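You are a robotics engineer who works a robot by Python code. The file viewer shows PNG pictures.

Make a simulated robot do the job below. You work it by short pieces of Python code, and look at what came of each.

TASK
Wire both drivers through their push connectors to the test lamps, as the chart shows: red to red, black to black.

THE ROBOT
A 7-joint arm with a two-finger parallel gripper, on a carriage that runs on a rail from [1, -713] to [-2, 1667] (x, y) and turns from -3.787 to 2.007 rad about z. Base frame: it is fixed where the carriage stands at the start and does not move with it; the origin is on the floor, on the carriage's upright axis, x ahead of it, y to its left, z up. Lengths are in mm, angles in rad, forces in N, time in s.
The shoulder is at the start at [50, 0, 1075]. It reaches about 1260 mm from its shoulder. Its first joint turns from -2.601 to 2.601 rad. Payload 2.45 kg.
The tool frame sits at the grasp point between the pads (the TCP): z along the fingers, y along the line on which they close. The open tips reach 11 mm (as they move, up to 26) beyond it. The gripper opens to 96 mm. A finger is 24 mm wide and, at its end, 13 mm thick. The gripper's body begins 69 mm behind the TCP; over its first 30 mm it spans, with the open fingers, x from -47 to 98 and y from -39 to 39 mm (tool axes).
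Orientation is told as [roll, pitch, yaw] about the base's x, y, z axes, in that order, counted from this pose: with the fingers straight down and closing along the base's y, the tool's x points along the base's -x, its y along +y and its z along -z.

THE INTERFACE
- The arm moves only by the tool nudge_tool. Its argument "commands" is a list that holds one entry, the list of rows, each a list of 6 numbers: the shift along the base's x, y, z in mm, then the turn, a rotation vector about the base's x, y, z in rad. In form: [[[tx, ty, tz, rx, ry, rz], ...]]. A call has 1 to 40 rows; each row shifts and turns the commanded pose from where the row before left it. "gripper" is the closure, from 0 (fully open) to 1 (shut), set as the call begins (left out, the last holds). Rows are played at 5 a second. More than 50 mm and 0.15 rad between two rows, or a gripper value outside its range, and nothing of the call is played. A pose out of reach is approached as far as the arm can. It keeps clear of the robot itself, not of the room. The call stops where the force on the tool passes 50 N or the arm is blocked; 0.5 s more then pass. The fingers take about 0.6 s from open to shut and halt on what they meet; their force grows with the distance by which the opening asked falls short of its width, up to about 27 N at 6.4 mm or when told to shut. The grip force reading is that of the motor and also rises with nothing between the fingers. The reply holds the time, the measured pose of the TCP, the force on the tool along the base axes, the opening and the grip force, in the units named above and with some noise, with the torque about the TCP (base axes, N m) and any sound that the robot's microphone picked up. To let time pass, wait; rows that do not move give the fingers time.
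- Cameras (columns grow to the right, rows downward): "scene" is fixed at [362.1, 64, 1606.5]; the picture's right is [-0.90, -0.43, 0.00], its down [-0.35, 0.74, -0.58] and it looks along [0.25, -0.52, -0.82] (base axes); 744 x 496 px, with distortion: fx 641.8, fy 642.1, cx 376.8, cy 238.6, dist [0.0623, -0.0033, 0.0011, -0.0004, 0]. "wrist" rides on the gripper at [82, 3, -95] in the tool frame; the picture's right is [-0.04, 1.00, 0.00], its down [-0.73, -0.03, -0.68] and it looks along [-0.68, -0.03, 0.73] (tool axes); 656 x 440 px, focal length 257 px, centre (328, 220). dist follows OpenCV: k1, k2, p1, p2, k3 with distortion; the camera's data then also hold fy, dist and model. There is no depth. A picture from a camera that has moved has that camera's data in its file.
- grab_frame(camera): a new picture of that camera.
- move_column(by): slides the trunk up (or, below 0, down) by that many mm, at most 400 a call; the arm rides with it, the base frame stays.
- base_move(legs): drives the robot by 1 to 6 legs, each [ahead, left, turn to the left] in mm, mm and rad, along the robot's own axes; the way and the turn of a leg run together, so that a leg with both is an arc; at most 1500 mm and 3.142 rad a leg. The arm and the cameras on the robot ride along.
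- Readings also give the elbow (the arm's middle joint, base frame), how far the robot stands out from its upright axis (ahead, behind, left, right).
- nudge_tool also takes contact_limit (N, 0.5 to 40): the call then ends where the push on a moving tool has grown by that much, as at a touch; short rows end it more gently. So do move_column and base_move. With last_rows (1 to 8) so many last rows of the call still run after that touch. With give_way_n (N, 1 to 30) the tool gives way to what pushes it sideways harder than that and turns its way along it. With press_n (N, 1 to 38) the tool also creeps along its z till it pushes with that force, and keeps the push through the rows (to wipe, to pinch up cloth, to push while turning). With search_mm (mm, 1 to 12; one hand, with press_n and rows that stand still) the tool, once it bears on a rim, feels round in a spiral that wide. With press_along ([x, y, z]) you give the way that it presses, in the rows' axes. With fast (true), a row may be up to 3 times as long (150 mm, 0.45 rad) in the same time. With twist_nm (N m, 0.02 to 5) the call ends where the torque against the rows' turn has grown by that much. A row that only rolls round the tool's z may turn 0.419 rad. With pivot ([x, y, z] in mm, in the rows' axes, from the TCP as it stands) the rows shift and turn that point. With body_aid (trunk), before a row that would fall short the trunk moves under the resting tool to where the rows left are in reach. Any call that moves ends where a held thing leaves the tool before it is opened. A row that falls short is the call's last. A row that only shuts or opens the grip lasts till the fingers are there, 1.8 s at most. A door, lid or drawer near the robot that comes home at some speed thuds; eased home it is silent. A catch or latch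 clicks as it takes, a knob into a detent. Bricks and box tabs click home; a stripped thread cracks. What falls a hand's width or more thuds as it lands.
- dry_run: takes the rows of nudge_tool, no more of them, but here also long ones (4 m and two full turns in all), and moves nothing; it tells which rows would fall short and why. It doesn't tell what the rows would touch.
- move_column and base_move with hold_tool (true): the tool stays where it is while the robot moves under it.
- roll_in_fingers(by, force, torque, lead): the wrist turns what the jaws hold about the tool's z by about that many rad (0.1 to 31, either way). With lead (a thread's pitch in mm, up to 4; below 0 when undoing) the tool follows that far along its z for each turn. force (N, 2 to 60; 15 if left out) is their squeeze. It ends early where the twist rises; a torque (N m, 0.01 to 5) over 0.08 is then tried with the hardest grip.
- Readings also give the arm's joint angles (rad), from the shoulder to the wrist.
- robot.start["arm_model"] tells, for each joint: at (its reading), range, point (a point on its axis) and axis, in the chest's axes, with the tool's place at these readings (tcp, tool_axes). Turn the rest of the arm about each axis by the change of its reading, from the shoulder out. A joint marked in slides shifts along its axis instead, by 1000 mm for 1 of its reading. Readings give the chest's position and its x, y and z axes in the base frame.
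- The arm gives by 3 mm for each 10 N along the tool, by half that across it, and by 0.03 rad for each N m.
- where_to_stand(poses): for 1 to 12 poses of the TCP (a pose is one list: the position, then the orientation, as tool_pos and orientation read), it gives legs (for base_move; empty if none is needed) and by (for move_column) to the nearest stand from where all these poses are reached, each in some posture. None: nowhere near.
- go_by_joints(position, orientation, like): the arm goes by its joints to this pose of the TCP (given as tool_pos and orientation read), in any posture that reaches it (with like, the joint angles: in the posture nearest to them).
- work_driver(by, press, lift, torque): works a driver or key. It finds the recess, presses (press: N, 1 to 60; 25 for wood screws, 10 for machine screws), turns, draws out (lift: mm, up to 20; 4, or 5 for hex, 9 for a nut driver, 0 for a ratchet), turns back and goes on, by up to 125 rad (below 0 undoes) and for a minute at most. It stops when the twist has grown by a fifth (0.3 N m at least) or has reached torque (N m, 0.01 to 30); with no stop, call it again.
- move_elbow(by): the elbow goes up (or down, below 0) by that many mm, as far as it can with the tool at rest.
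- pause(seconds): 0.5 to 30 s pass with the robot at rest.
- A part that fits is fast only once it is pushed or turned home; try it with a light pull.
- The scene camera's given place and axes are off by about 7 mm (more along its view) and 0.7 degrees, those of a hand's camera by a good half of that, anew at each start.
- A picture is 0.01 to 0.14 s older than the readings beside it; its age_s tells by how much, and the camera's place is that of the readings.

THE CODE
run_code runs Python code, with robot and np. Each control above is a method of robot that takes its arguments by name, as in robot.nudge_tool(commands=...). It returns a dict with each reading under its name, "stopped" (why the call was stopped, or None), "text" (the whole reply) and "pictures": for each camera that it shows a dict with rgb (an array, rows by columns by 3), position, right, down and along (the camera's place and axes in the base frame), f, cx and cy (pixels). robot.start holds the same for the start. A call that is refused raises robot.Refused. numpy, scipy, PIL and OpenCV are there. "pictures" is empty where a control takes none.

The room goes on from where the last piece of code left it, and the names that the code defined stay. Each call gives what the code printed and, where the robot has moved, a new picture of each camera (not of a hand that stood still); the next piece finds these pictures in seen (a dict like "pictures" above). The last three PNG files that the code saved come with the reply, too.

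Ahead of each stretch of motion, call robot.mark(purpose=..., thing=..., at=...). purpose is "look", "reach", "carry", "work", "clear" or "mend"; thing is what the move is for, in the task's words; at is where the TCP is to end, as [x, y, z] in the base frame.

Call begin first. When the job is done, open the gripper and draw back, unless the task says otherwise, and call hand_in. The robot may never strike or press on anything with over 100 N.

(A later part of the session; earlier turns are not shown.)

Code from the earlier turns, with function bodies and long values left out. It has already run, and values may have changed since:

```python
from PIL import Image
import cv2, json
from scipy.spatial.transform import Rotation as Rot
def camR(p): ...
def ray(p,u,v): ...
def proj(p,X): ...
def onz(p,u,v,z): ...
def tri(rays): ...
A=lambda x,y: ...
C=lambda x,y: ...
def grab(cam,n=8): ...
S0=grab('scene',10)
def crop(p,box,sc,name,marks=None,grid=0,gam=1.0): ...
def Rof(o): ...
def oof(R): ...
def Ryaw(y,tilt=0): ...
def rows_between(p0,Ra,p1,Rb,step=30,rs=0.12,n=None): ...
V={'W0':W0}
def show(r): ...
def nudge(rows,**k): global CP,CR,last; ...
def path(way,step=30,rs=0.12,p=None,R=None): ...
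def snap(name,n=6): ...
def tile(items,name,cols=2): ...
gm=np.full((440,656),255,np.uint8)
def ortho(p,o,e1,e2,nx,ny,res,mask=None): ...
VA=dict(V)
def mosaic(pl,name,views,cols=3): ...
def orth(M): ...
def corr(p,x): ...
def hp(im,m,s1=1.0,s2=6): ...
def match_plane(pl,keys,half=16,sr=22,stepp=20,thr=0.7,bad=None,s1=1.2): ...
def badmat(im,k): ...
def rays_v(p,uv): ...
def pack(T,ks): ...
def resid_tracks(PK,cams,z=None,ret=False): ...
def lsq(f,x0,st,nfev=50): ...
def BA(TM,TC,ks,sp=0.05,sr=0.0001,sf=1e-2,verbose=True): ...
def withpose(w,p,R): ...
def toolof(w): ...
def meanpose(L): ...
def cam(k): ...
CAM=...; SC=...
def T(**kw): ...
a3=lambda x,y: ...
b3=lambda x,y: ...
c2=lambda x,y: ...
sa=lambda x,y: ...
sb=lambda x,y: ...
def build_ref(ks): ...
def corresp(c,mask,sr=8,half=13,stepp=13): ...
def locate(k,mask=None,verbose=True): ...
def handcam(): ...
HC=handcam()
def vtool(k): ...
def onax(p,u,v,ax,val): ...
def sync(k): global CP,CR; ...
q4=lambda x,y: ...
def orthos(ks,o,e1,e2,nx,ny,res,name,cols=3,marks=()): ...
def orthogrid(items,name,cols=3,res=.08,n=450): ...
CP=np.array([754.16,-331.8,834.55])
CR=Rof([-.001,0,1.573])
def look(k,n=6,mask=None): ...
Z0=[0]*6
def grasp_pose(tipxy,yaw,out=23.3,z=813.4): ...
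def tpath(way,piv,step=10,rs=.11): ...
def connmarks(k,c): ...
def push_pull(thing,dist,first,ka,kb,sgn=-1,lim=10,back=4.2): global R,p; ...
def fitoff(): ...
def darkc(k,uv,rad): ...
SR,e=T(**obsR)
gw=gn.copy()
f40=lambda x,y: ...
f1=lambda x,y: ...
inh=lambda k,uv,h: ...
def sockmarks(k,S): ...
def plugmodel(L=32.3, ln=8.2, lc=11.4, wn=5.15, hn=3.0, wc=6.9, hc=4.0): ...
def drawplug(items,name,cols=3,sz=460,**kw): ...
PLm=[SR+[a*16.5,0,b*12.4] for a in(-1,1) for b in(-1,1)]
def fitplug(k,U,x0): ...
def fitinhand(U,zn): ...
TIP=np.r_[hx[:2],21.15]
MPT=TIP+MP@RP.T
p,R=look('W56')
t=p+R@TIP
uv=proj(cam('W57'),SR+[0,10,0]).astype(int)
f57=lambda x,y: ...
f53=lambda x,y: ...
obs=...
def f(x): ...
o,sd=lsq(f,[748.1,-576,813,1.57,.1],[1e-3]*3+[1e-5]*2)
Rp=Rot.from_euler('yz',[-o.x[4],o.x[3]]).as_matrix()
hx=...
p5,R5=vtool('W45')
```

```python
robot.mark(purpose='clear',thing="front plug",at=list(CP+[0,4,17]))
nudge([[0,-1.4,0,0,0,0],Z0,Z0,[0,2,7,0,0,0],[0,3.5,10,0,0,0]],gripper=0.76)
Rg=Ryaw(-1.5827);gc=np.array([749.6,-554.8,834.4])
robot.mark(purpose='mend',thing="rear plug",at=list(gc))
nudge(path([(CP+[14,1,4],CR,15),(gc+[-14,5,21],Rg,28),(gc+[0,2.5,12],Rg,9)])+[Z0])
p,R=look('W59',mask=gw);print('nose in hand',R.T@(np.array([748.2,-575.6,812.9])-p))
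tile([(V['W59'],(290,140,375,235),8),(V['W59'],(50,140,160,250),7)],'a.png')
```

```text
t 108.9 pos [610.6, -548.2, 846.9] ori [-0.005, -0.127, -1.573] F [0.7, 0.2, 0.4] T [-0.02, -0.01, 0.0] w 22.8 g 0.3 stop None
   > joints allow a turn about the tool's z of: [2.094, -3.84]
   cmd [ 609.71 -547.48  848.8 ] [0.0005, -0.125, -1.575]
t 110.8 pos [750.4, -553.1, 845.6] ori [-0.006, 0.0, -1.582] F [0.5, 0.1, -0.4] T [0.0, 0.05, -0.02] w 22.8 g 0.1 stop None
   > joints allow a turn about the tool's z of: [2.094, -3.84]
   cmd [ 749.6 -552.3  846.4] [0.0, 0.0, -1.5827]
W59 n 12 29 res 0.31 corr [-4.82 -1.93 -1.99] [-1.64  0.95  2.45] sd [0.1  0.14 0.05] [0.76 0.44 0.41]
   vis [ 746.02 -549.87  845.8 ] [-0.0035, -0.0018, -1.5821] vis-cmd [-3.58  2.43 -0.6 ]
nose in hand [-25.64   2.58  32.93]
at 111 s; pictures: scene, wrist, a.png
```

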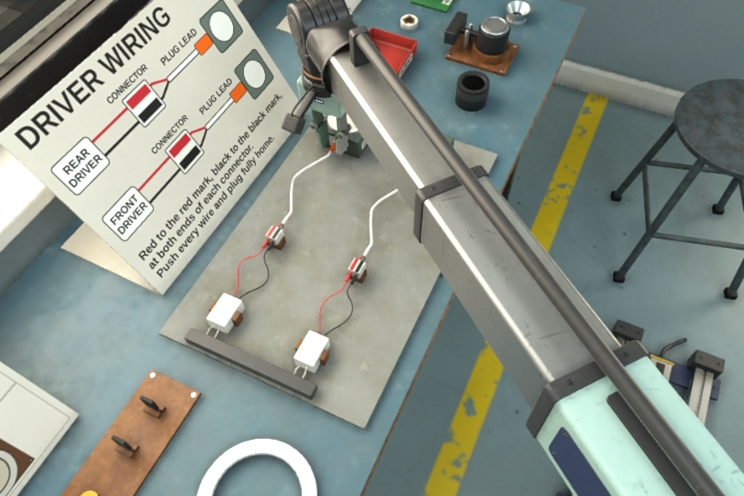

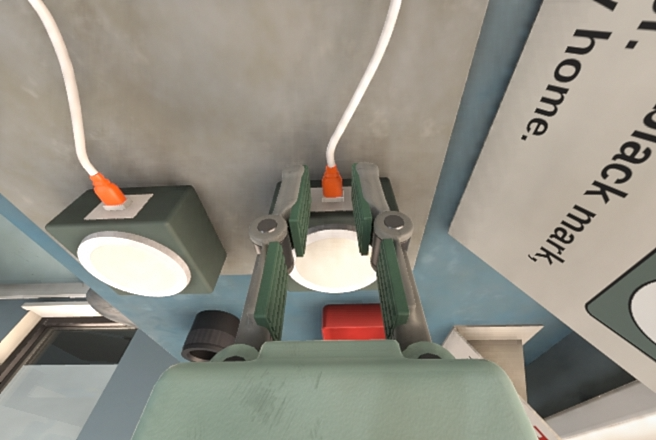

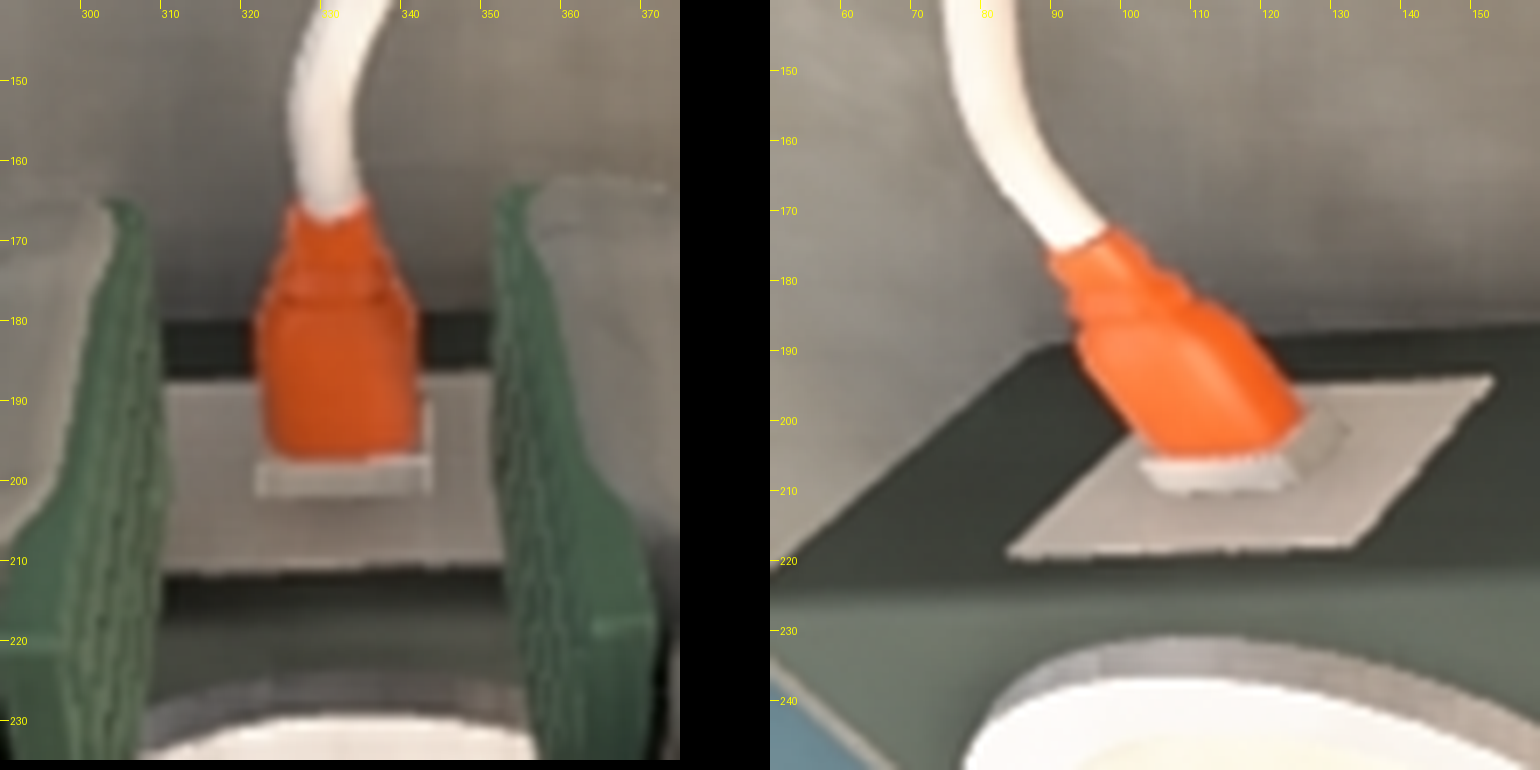

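```python
d=np.array([.8,-3.0,833.7-p[2]])
r=nudge([list(d*[.6,.6,.5])+[0]*3,list(d*[.4,.4,.35])+[0]*3,list(d*[0,0,.15])+[0]*3])
r=nudge([Z0]*3,gripper=1.0)
p,R=look('W60');TIP=R.T@(np.array([748.2,-575.6,812.9])-p);piv=R.T@(np.array([748.2,-571.5,813.4])-p);print(TIP)
if np.linalg.norm(r['force'])<5 and 12<r['width']<14.5:
    Rt=Rot.from_rotvec([-.06,0,0]).as_matrix()@CR
    r=nudge(tpath([(CP+CR@piv+[0,-4,0],Rt,1.0)],piv),contact_limit=14)
    p,R=look('W61');print('nose',p+R@TIP)
    tile([(V['W60'],(295,165,365,250),9),(V['W61'],(295,165,365,250),9)],'a.png')
```

```text
t 111.9 pos [751.8, -555.2, 834.2] ori [-0.006, 0.0, -1.58] F [-0.1, -0.5, 0.8] T [-0.01, 0.01, 0.01] w 22.8 g 0.0 stop None
   > joints allow a turn about the tool's z of: [2.094, -3.84]
   cmd [ 750.4 -555.3  834.3] [0.0, 0.0, -1.5827]
t 113.1 pos [751.7, -555.2, 833.8] ori [-0.006, 0.0, -1.58] F [-0.3, 0.0, 0.4] T [0.02, 0.0, 0.01] w 13.1 g 27.2 stop None
   > mean force: [-0.27, 0.04, 0.18]
   > joints allow a turn about the tool's z of: [2.094, -3.84]
   cmd [ 750.4 -555.3  834.3] [0.0, 0.0, -1.5827]
W60 n 15 22 res 0.36 corr [-5.17 -0.55 -1.67] [0.6  1.63 0.1 ] sd [0.16 0.14 0.08] [0.89 0.9  0.43]
   vis [ 746.71 -553.19  834.15] [-0.0035, 0.0, -1.5787] vis-cmd [-3.69  2.11 -0.15]
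[-22.4    1.74  21.24]
t 114.4 pos [752.0, -554.2, 832.0] ori [-0.006, -0.05, -1.58] F [-0.8, 7.9, -0.3] T [0.17, 0.0, -0.02] w 13.1 g 26.8 stop None
   > joints allow a turn about the tool's z of: [2.094, -3.84]
   cmd [ 750.4  -558.09  833.17] [0.0007, -0.06, -1.5827]
W61 n 17 21 res 0.45 corr [-4.14 -0.06 -1.61] [-0.35 -2.61 -0.47] sd [0.19 0.14 0.1 ] [0.95 1.09 0.41]
   vis [ 747.04 -552.29  833.51] [-0.0077, -0.0501, -1.5818] vis-cmd [-3.36  5.8   0.35]
nose [ 748.36 -575.74  813.41]
at 114 s; pictures: scene, wrist, a.png
```

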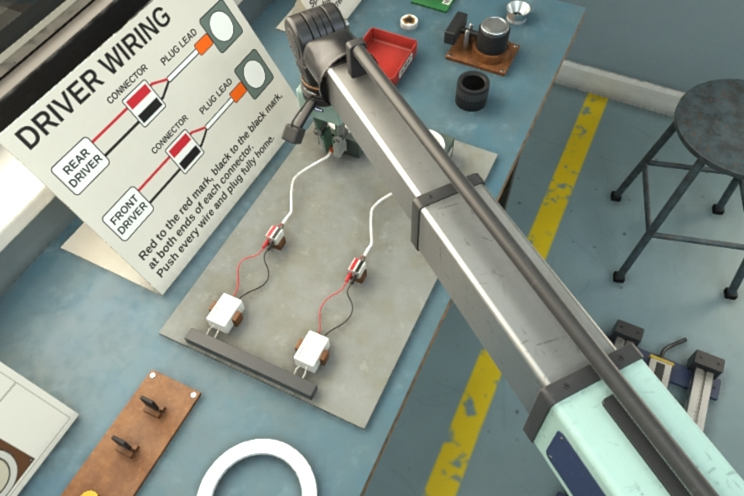

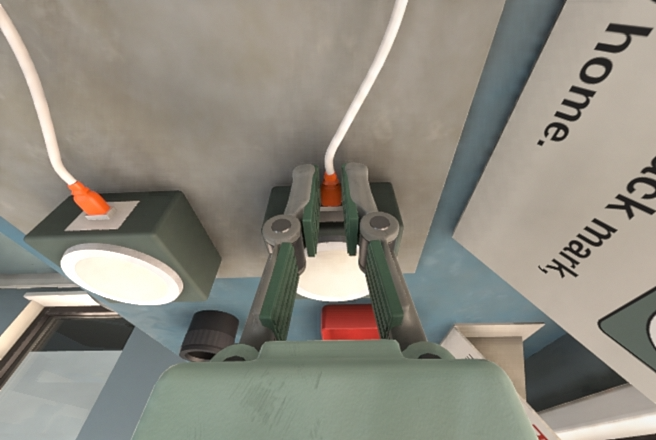

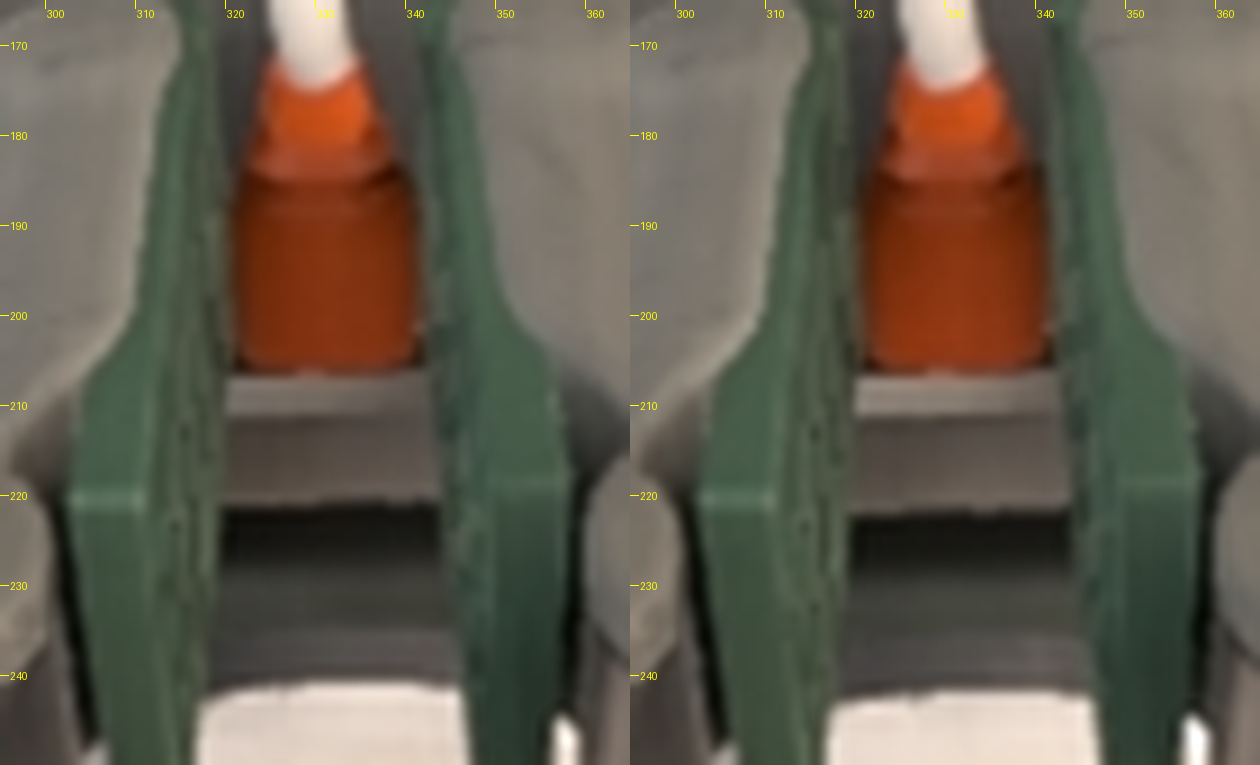

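```python
Rt=Rot.from_rotvec([-.068,0,0]).as_matrix()@CR
r=nudge(tpath([(CP+CR@piv+[0,-4,-.2],Rt,1.0)],piv)+[Z0],contact_limit=12)
p,R=look('W62');print('nose',p+R@TIP)
tile([(V['W57'],(295,165,365,250),9),(V['W62'],(295,165,365,250),9)],'a.png')
```

```text
t 115.8 pos [751.1, -554.3, 831.4] ori [-0.008, -0.113, -1.58] F [-3.1, 13.0, -0.2] T [0.34, 0.05, -0.01] w 13.1 g 27.0 stop None
   > joints allow a turn about the tool's z of: [1.92, -3.84]
   cmd [ 750.4  -560.8   831.59] [0.0015, -0.128, -1.5828]
W62 n 10 21 res 0.31 corr [-4.3  -0.95 -1.18] [0.21 1.07 0.35] sd [0.22 0.16 0.09] [1.11 1.16 0.37]
   vis [ 747.17 -551.91  831.68] [-0.0065, -0.1141, -1.5795] vis-cmd [-3.23  8.89  0.08]
nose [ 748.56 -576.6   813.11]
at 116 s; pictures: scene, wrist, a.png
```

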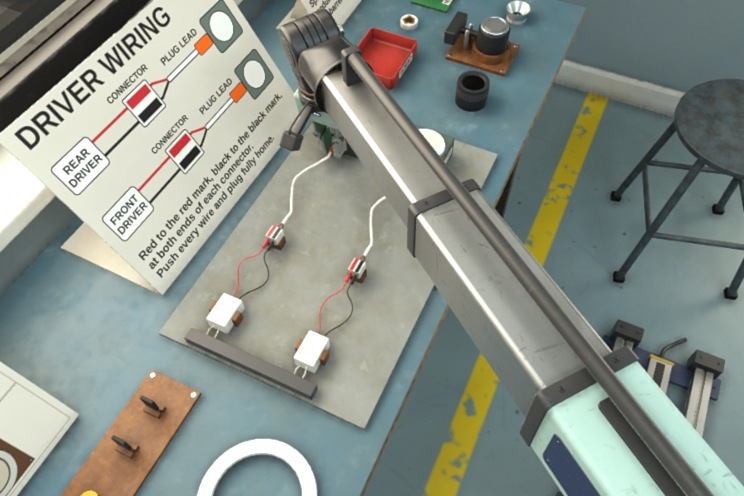

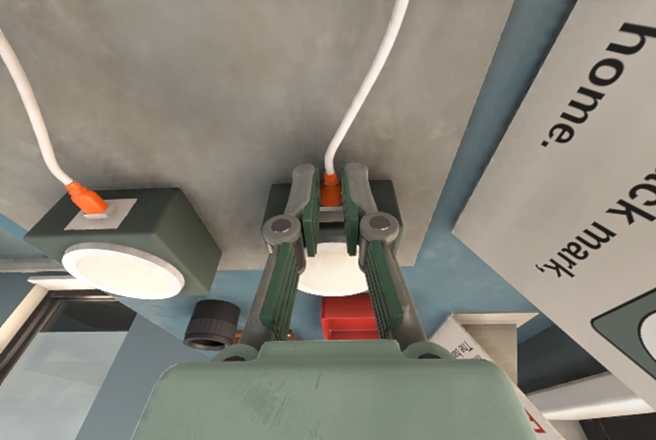

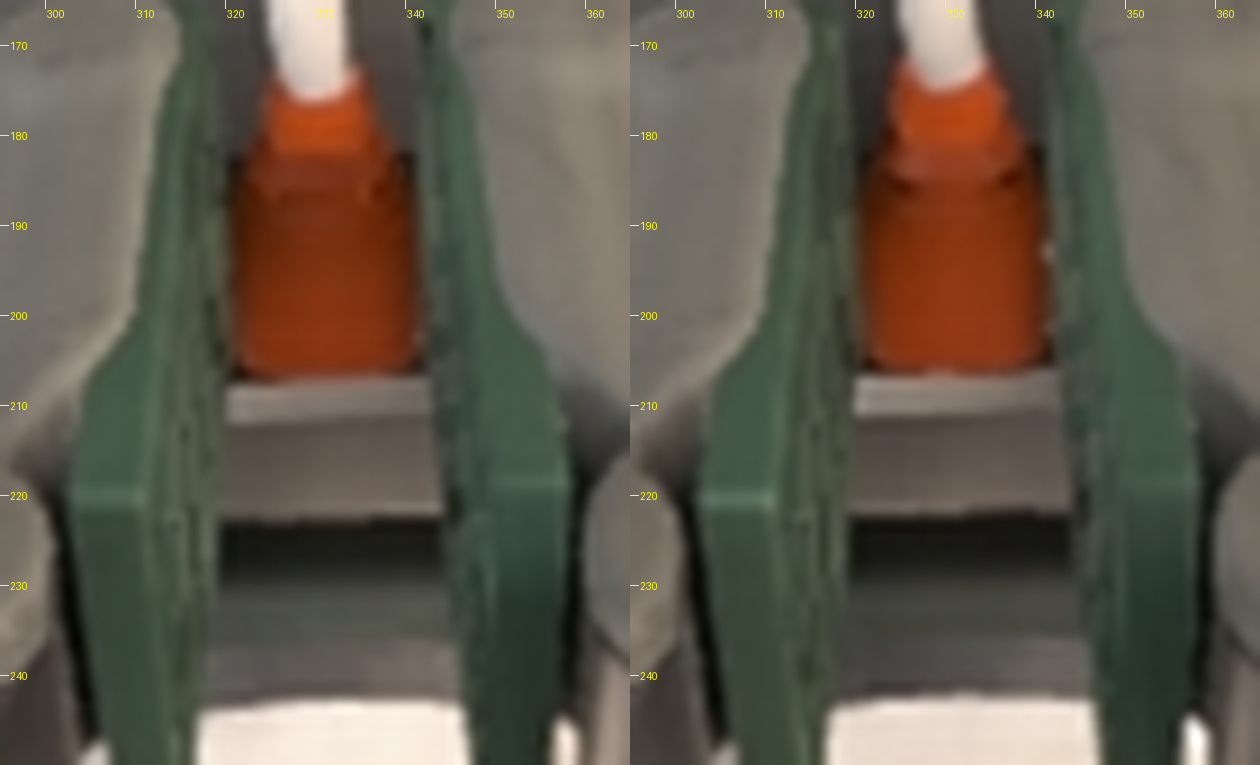

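```python
robot.mark(purpose='work',thing="rear plug",at=list(p))
r=nudge([[-.2,3.0,0,0,0,0]]*2+[[0,1.1,0,0,0,0]]*2+[Z0]*2)
p,R=look('W63');t=p+R@TIP;print('nose',t)
if t[1]<-576.2 and r['force'][1]<-1.5:
    robot.mark(purpose='clear',thing="rear plug",at=[690,-505,950])
    nudge([[0,-1.4,0,0,0,0],Z0,Z0,[0,2,7,0,0,0],[0,4,12,0,0,0]],gripper=0.72)
    nudge(path([(CP+[-4,12,30],CR,17),([690,-505,950],Ryaw(-1.58),25)]),gripper=0.0)
    p,R=look('W64',mask=gm)
    crop(V['W64'],(130,0,530,260),3.4,'a.png')
    VA['S4']=grab('scene',8);crop(VA['S4'],(150,90,510,440),3.3,'b.png')
```

```text
t 117.1 pos [751.0, -554.0, 831.2] ori [-0.004, -0.127, -1.581] F [-1.2, -0.7, -0.8] T [0.06, 0.01, 0.03] w 13.1 g 26.6 stop None
   > mean force: [-0.68, 0.54, 0.12]
   > joints allow a turn about the tool's z of: [1.92, -3.84]
   cmd [ 750.   -552.6   831.59] [0.0015, -0.128, -1.5828]
W63 n 8 21 res 0.33 corr [-3.55 -1.   -1.67] [-2.39 -1.62  0.48] sd [0.22 0.17 0.09] [1.14 1.19 0.42]
   vis [ 747.07 -551.35  831.66] [-0.0047, -0.1291, -1.5826] vis-cmd [-2.93  1.25  0.06]
nose [ 748.42 -576.31  813.47]
at 117 s; pictures: scene, wrist
```

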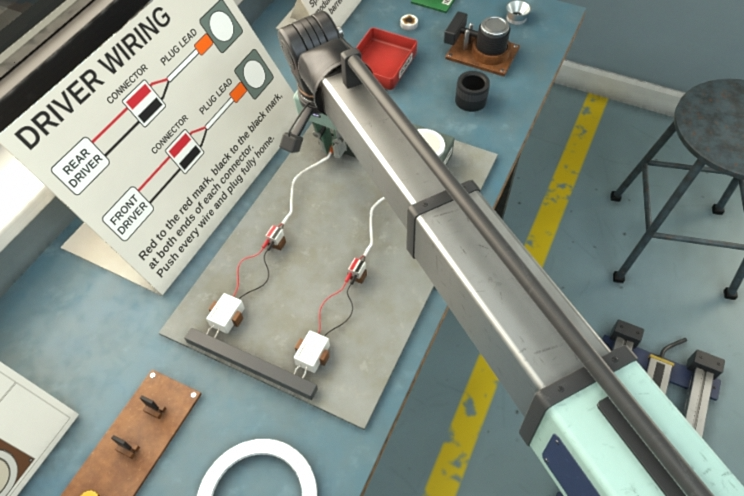

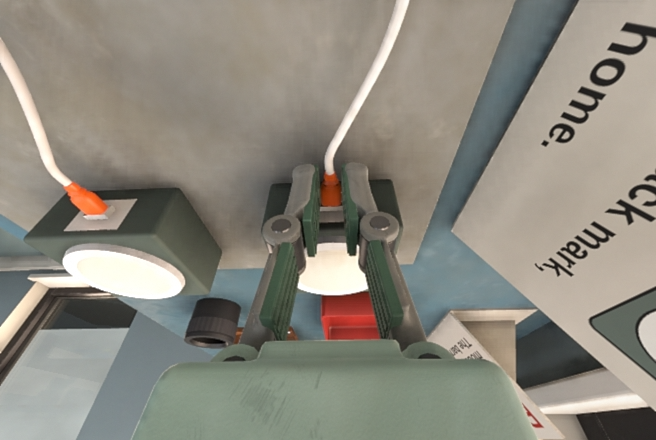

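```python
r=nudge([[0,1.3,0,0,0,0]]+[Z0]*3)
p,R=look('W64');t=p+R@TIP;print('nose',t)
tile([(V[k],(305,190,360,250),9) for k in ['W62','W63','W64']],'a.png',3)
for k in ['W57','W58','W62','W63','W64']:
    c=V[k]['f32'][:,325:338].mean((1,2));out=[]
    for a,b in ((218,227),(238,247)):
        g=abs(np.diff(c[a:b]));g=g*(g>.3*g.max());out.append(a+1+(g*np.arange(len(g))).sum()/g.sum())
    print(k,np.round(out,2))
```

```text
t 118.0 pos [751.0, -553.8, 831.1] ori [-0.004, -0.133, -1.583] F [-1.0, -4.1, -0.4] T [-0.07, -0.04, 0.01] w 13.1 g 26.9 stop None
   > mean force: [0.05, -4.09, 0.12]
   > joints allow a turn about the tool's z of: [1.92, -3.84]
   cmd [ 750.   -551.3   831.59] [0.0015, -0.128, -1.5828]
W64 n 9 21 res 0.31 corr [-3.67 -1.44 -1.87] [-2.33 -2.22  1.16] sd [0.2  0.16 0.09] [1.11 1.08 0.38]
   vis [ 747.13 -551.16  831.47] [-0.0042, -0.1346, -1.5835] vis-cmd [-2.87  0.14 -0.12]
nose [ 748.47 -576.23  813.42]
W57 [222.55 242.73]
W58 [223.07 243.32]
W62 [222.32 242.55]
W63 [222.41 242.67]
W64 [222.47 242.7 ]
at 118 s; pictures: scene, wrist, a.png
```

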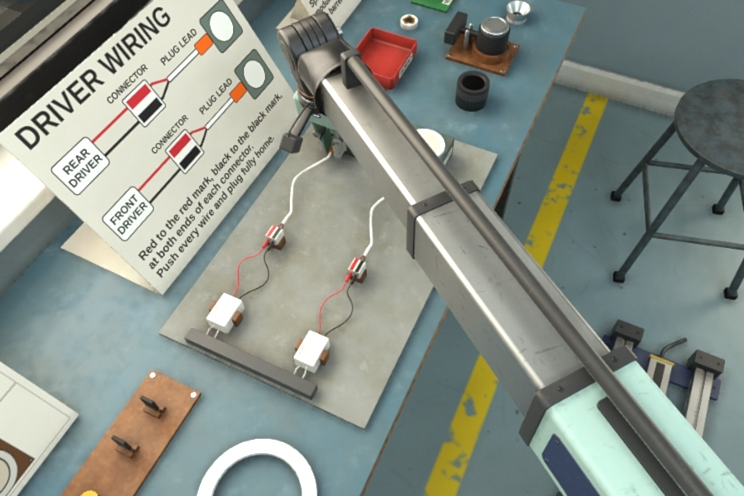

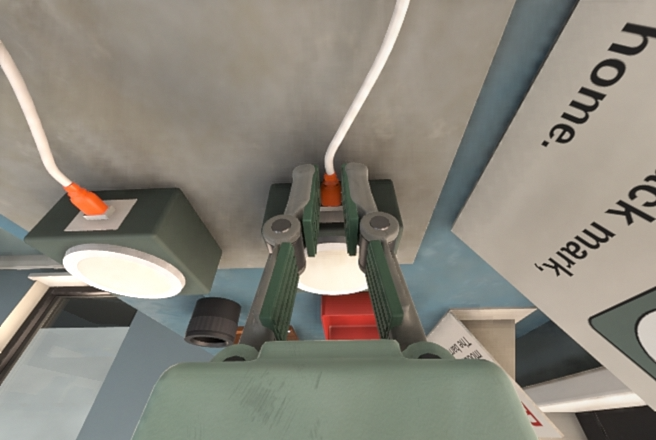

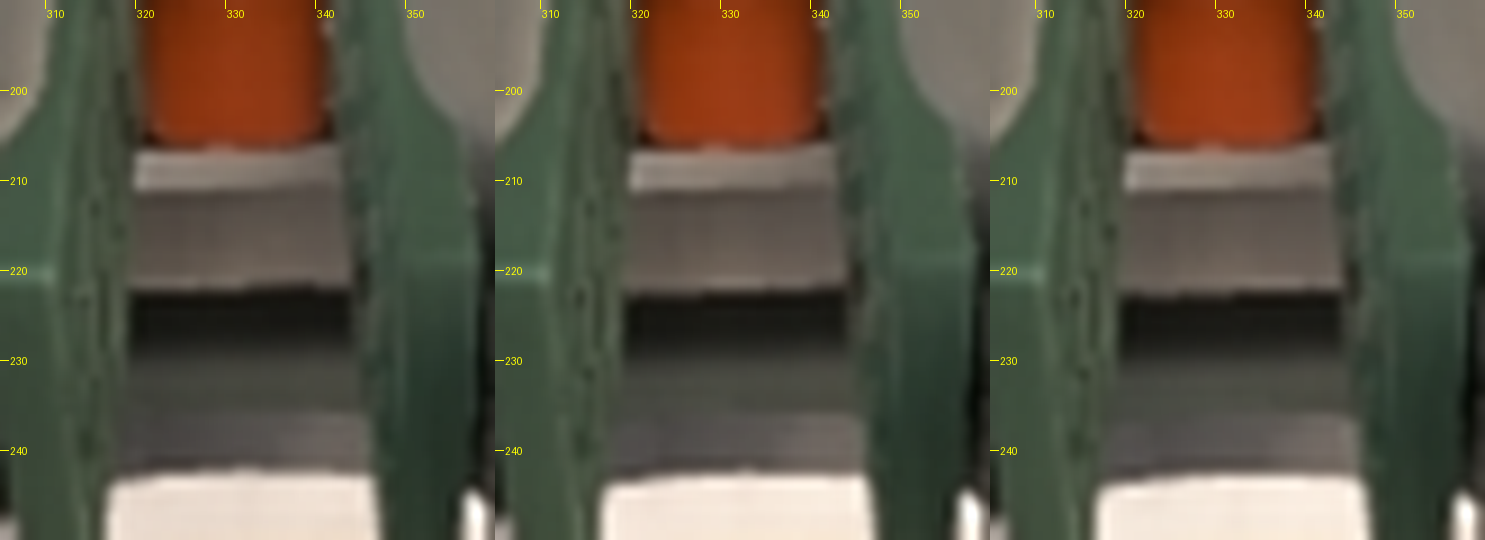

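```python
robot.mark(purpose='clear',thing="rear plug",at=[690,-505,950])
nudge([[0,-1.5,0,0,0,0],Z0,Z0,[0,2,7,0,0,0],[0,4,12,0,0,0]],gripper=0.72)
nudge(path([(CP+[-8,12,30],CR,17),([690,-505,950],Ryaw(-1.58),25)]),gripper=0.0)
p,R=look('W65',mask=gm)
crop(V['W65'],(180,0,480,200),4.4,'a.png')
VA['S4']=grab('scene',8);crop(VA['S4'],(170,170,440,410),4.6,'b.png')
dd=abs(cv2.GaussianBlur(VA['S4']['f32']/VA['S4']['f32'][300:,:400].mean()-S0['f32']/S0['f32'][300:,:400].mean(),(0,0),1)).max(2)
Image.fromarray(np.clip(dd*400,0,255).astype(np.uint8)).save('c.png')
```

```text
t 119.6 pos [749.9, -547.4, 848.8] ori [-0.007, -0.127, -1.579] F [-0.6, -0.5, 0.3] T [-0.02, -0.01, 0.03] w 26.8 g 0.1 stop None
   > joints allow a turn about the tool's z of: [1.92, -3.84]
   cmd [ 750.   -546.8   850.59] [0.0015, -0.128, -1.5828]
t 121.5 pos [692.0, -506.2, 947.7] ori [-0.004, -0.001, -1.579] F [-0.4, 0.0, 1.5] T [-0.03, 0.02, 0.01] w 96.0 g 0.1 stop None
   > joints allow a turn about the tool's z of: [2.094, -3.84]
   cmd [ 690. -505.  950.] [0.0, 0.0, -1.58]
W65 n 67 71 res 0.17 corr [-4.87 -1.3  -1.87] [-0.4   0.43 -0.25] sd [0.13 0.12 0.06] [0.5  0.34 0.2 ]
   vis [ 687.14 -503.13  948.84] [-0.0038, -0.0012, -1.5791] vis-cmd [-2.86  1.87 -1.16]
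at 121 s; pictures: scene, wrist, a.png, b.png, c.png
```

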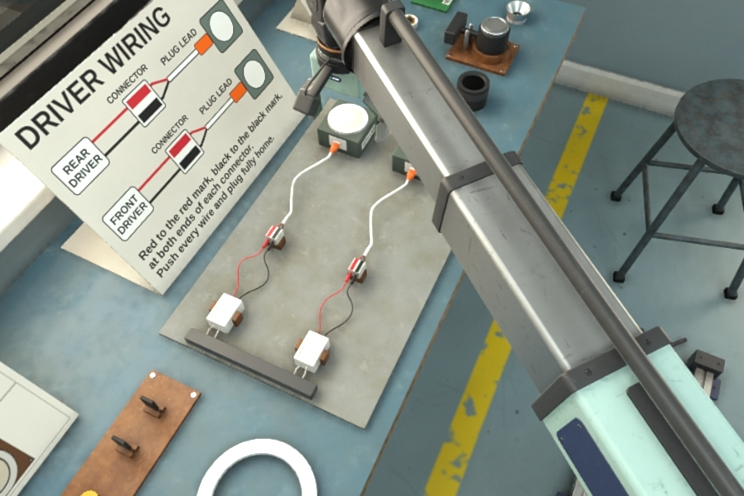

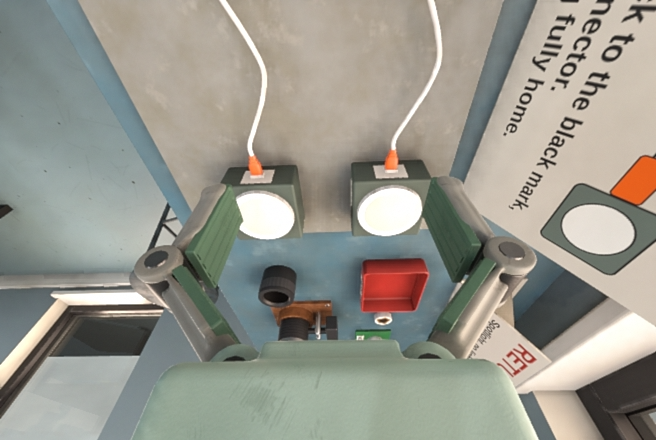

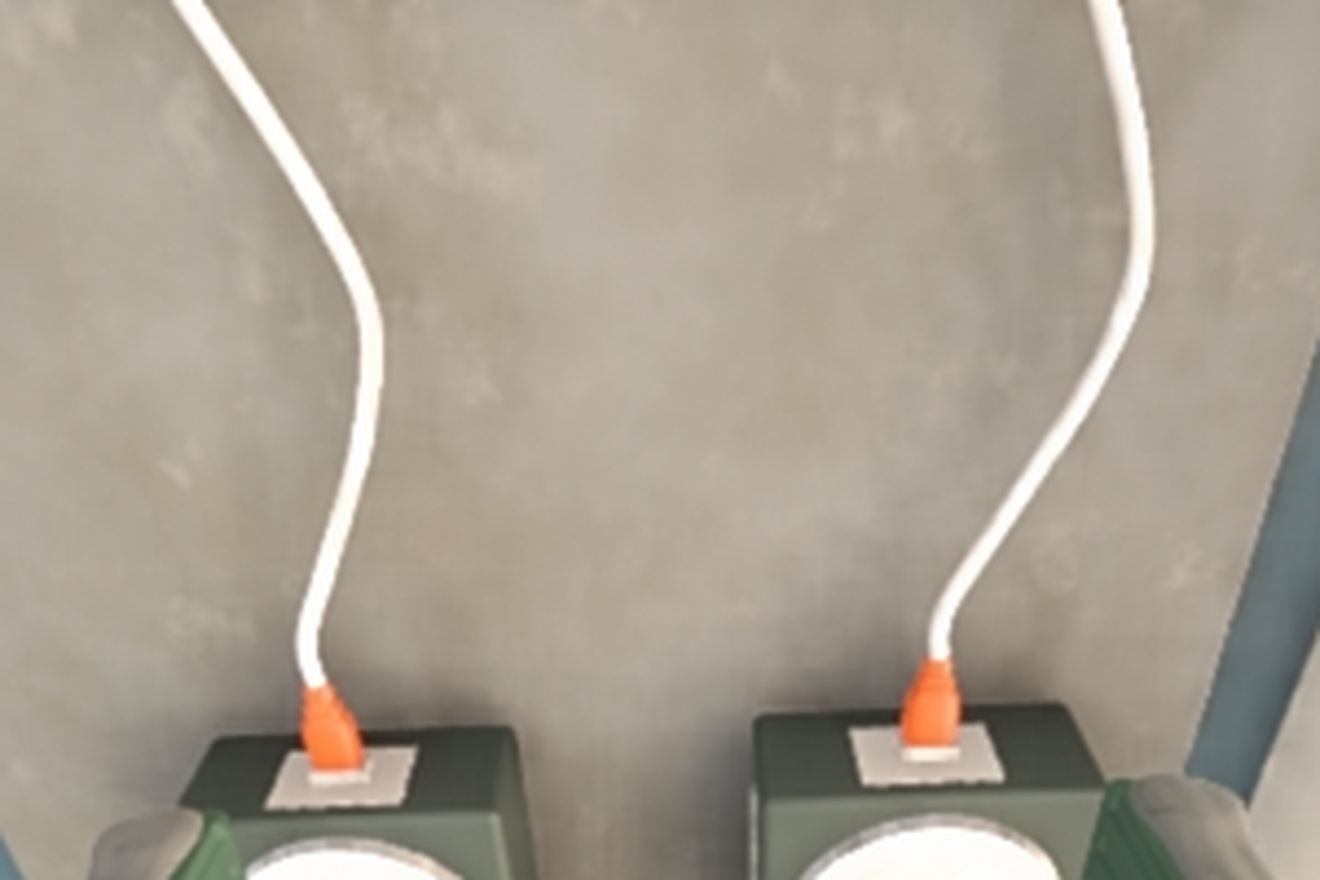

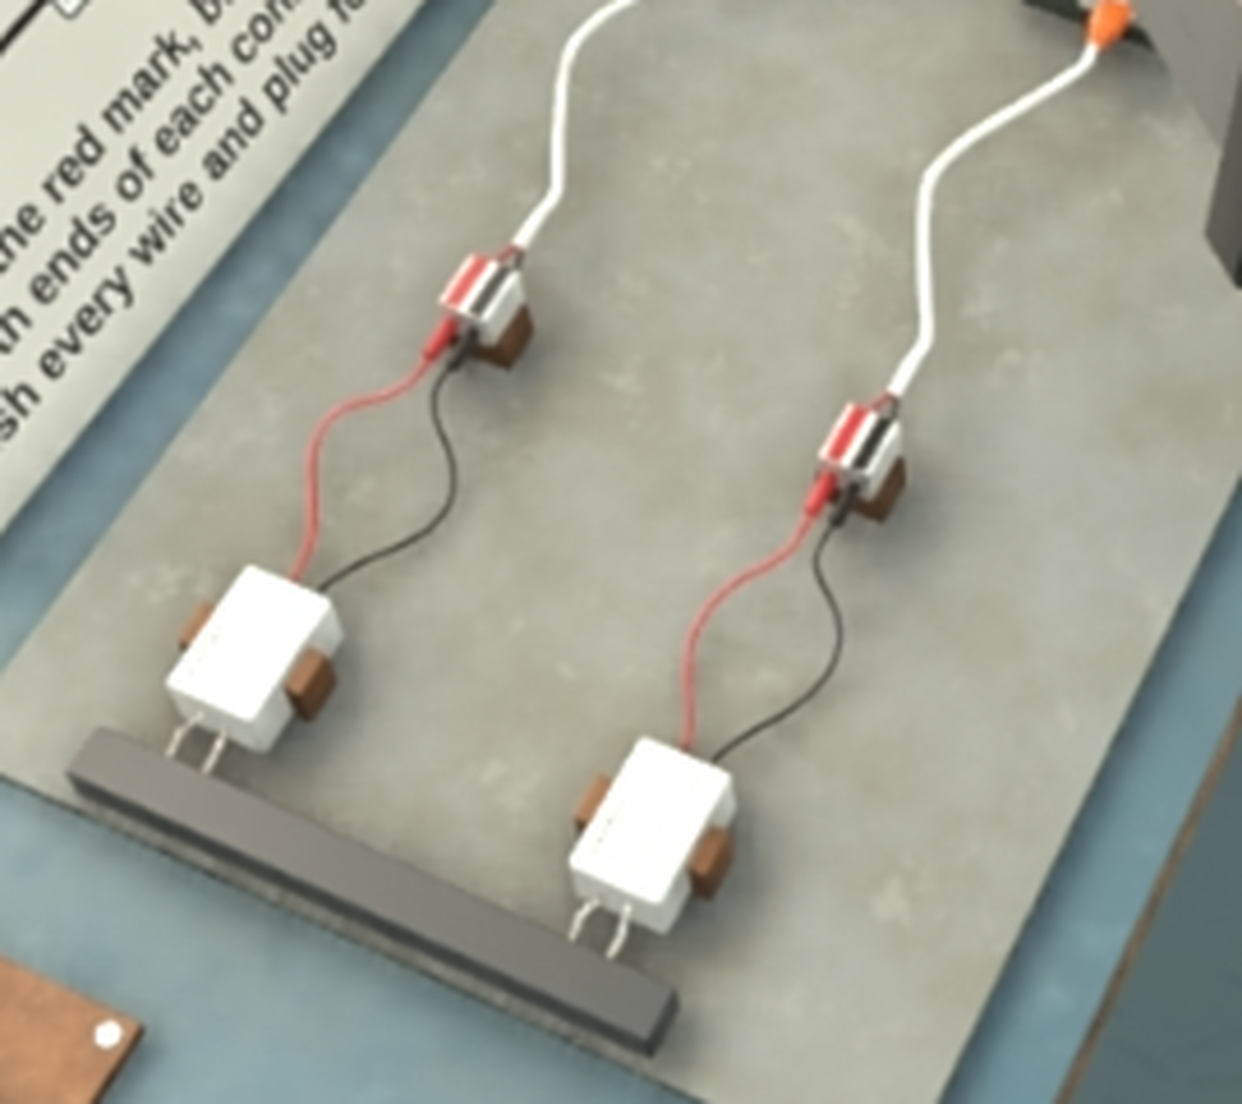

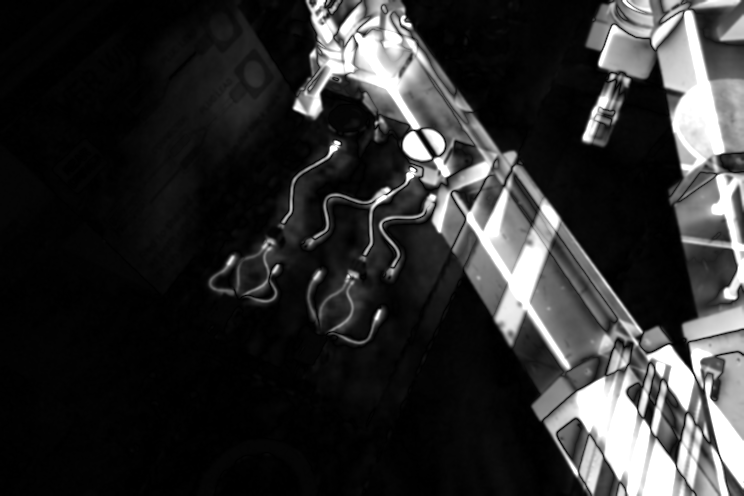

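```python
CAM['S4']=corr(VA['S4'],SC)
orthogrid([('W52',(747.95,-383.6,813.45)),('S4',(747.95,-383.6,813.45)),('S4',(608.9,-383.6,813.45)),('S3',(608.9,-383.6,813.45)),('W65',(748.1,-544.3,813.45)),('W65',(609,-544.3,813.45))],'a.png',res=.11)
```

```text
at 121 s; pictures: a.png
```

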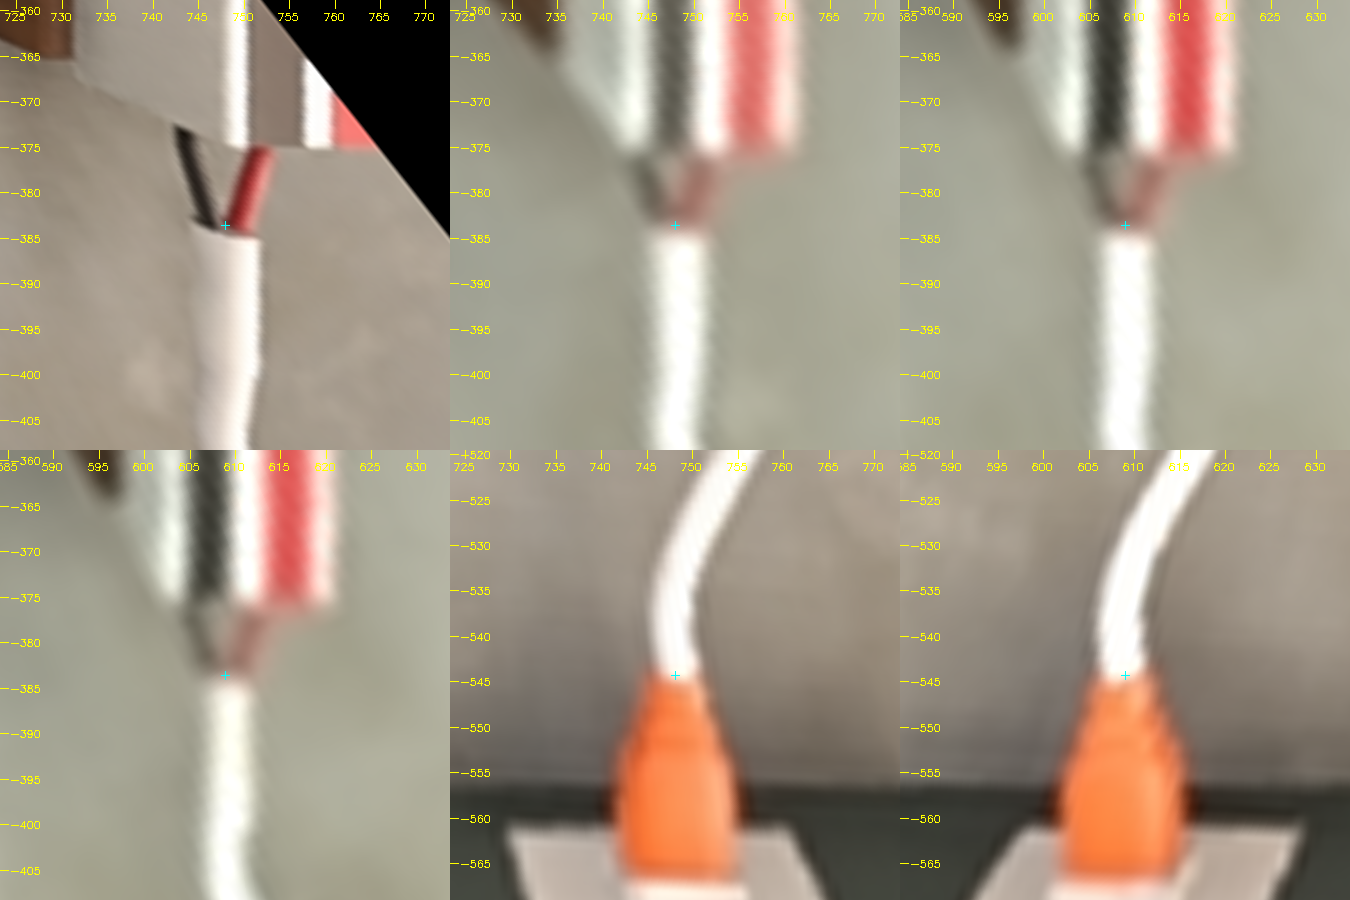

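Request:
hand_in()

```text
Handed in.
```

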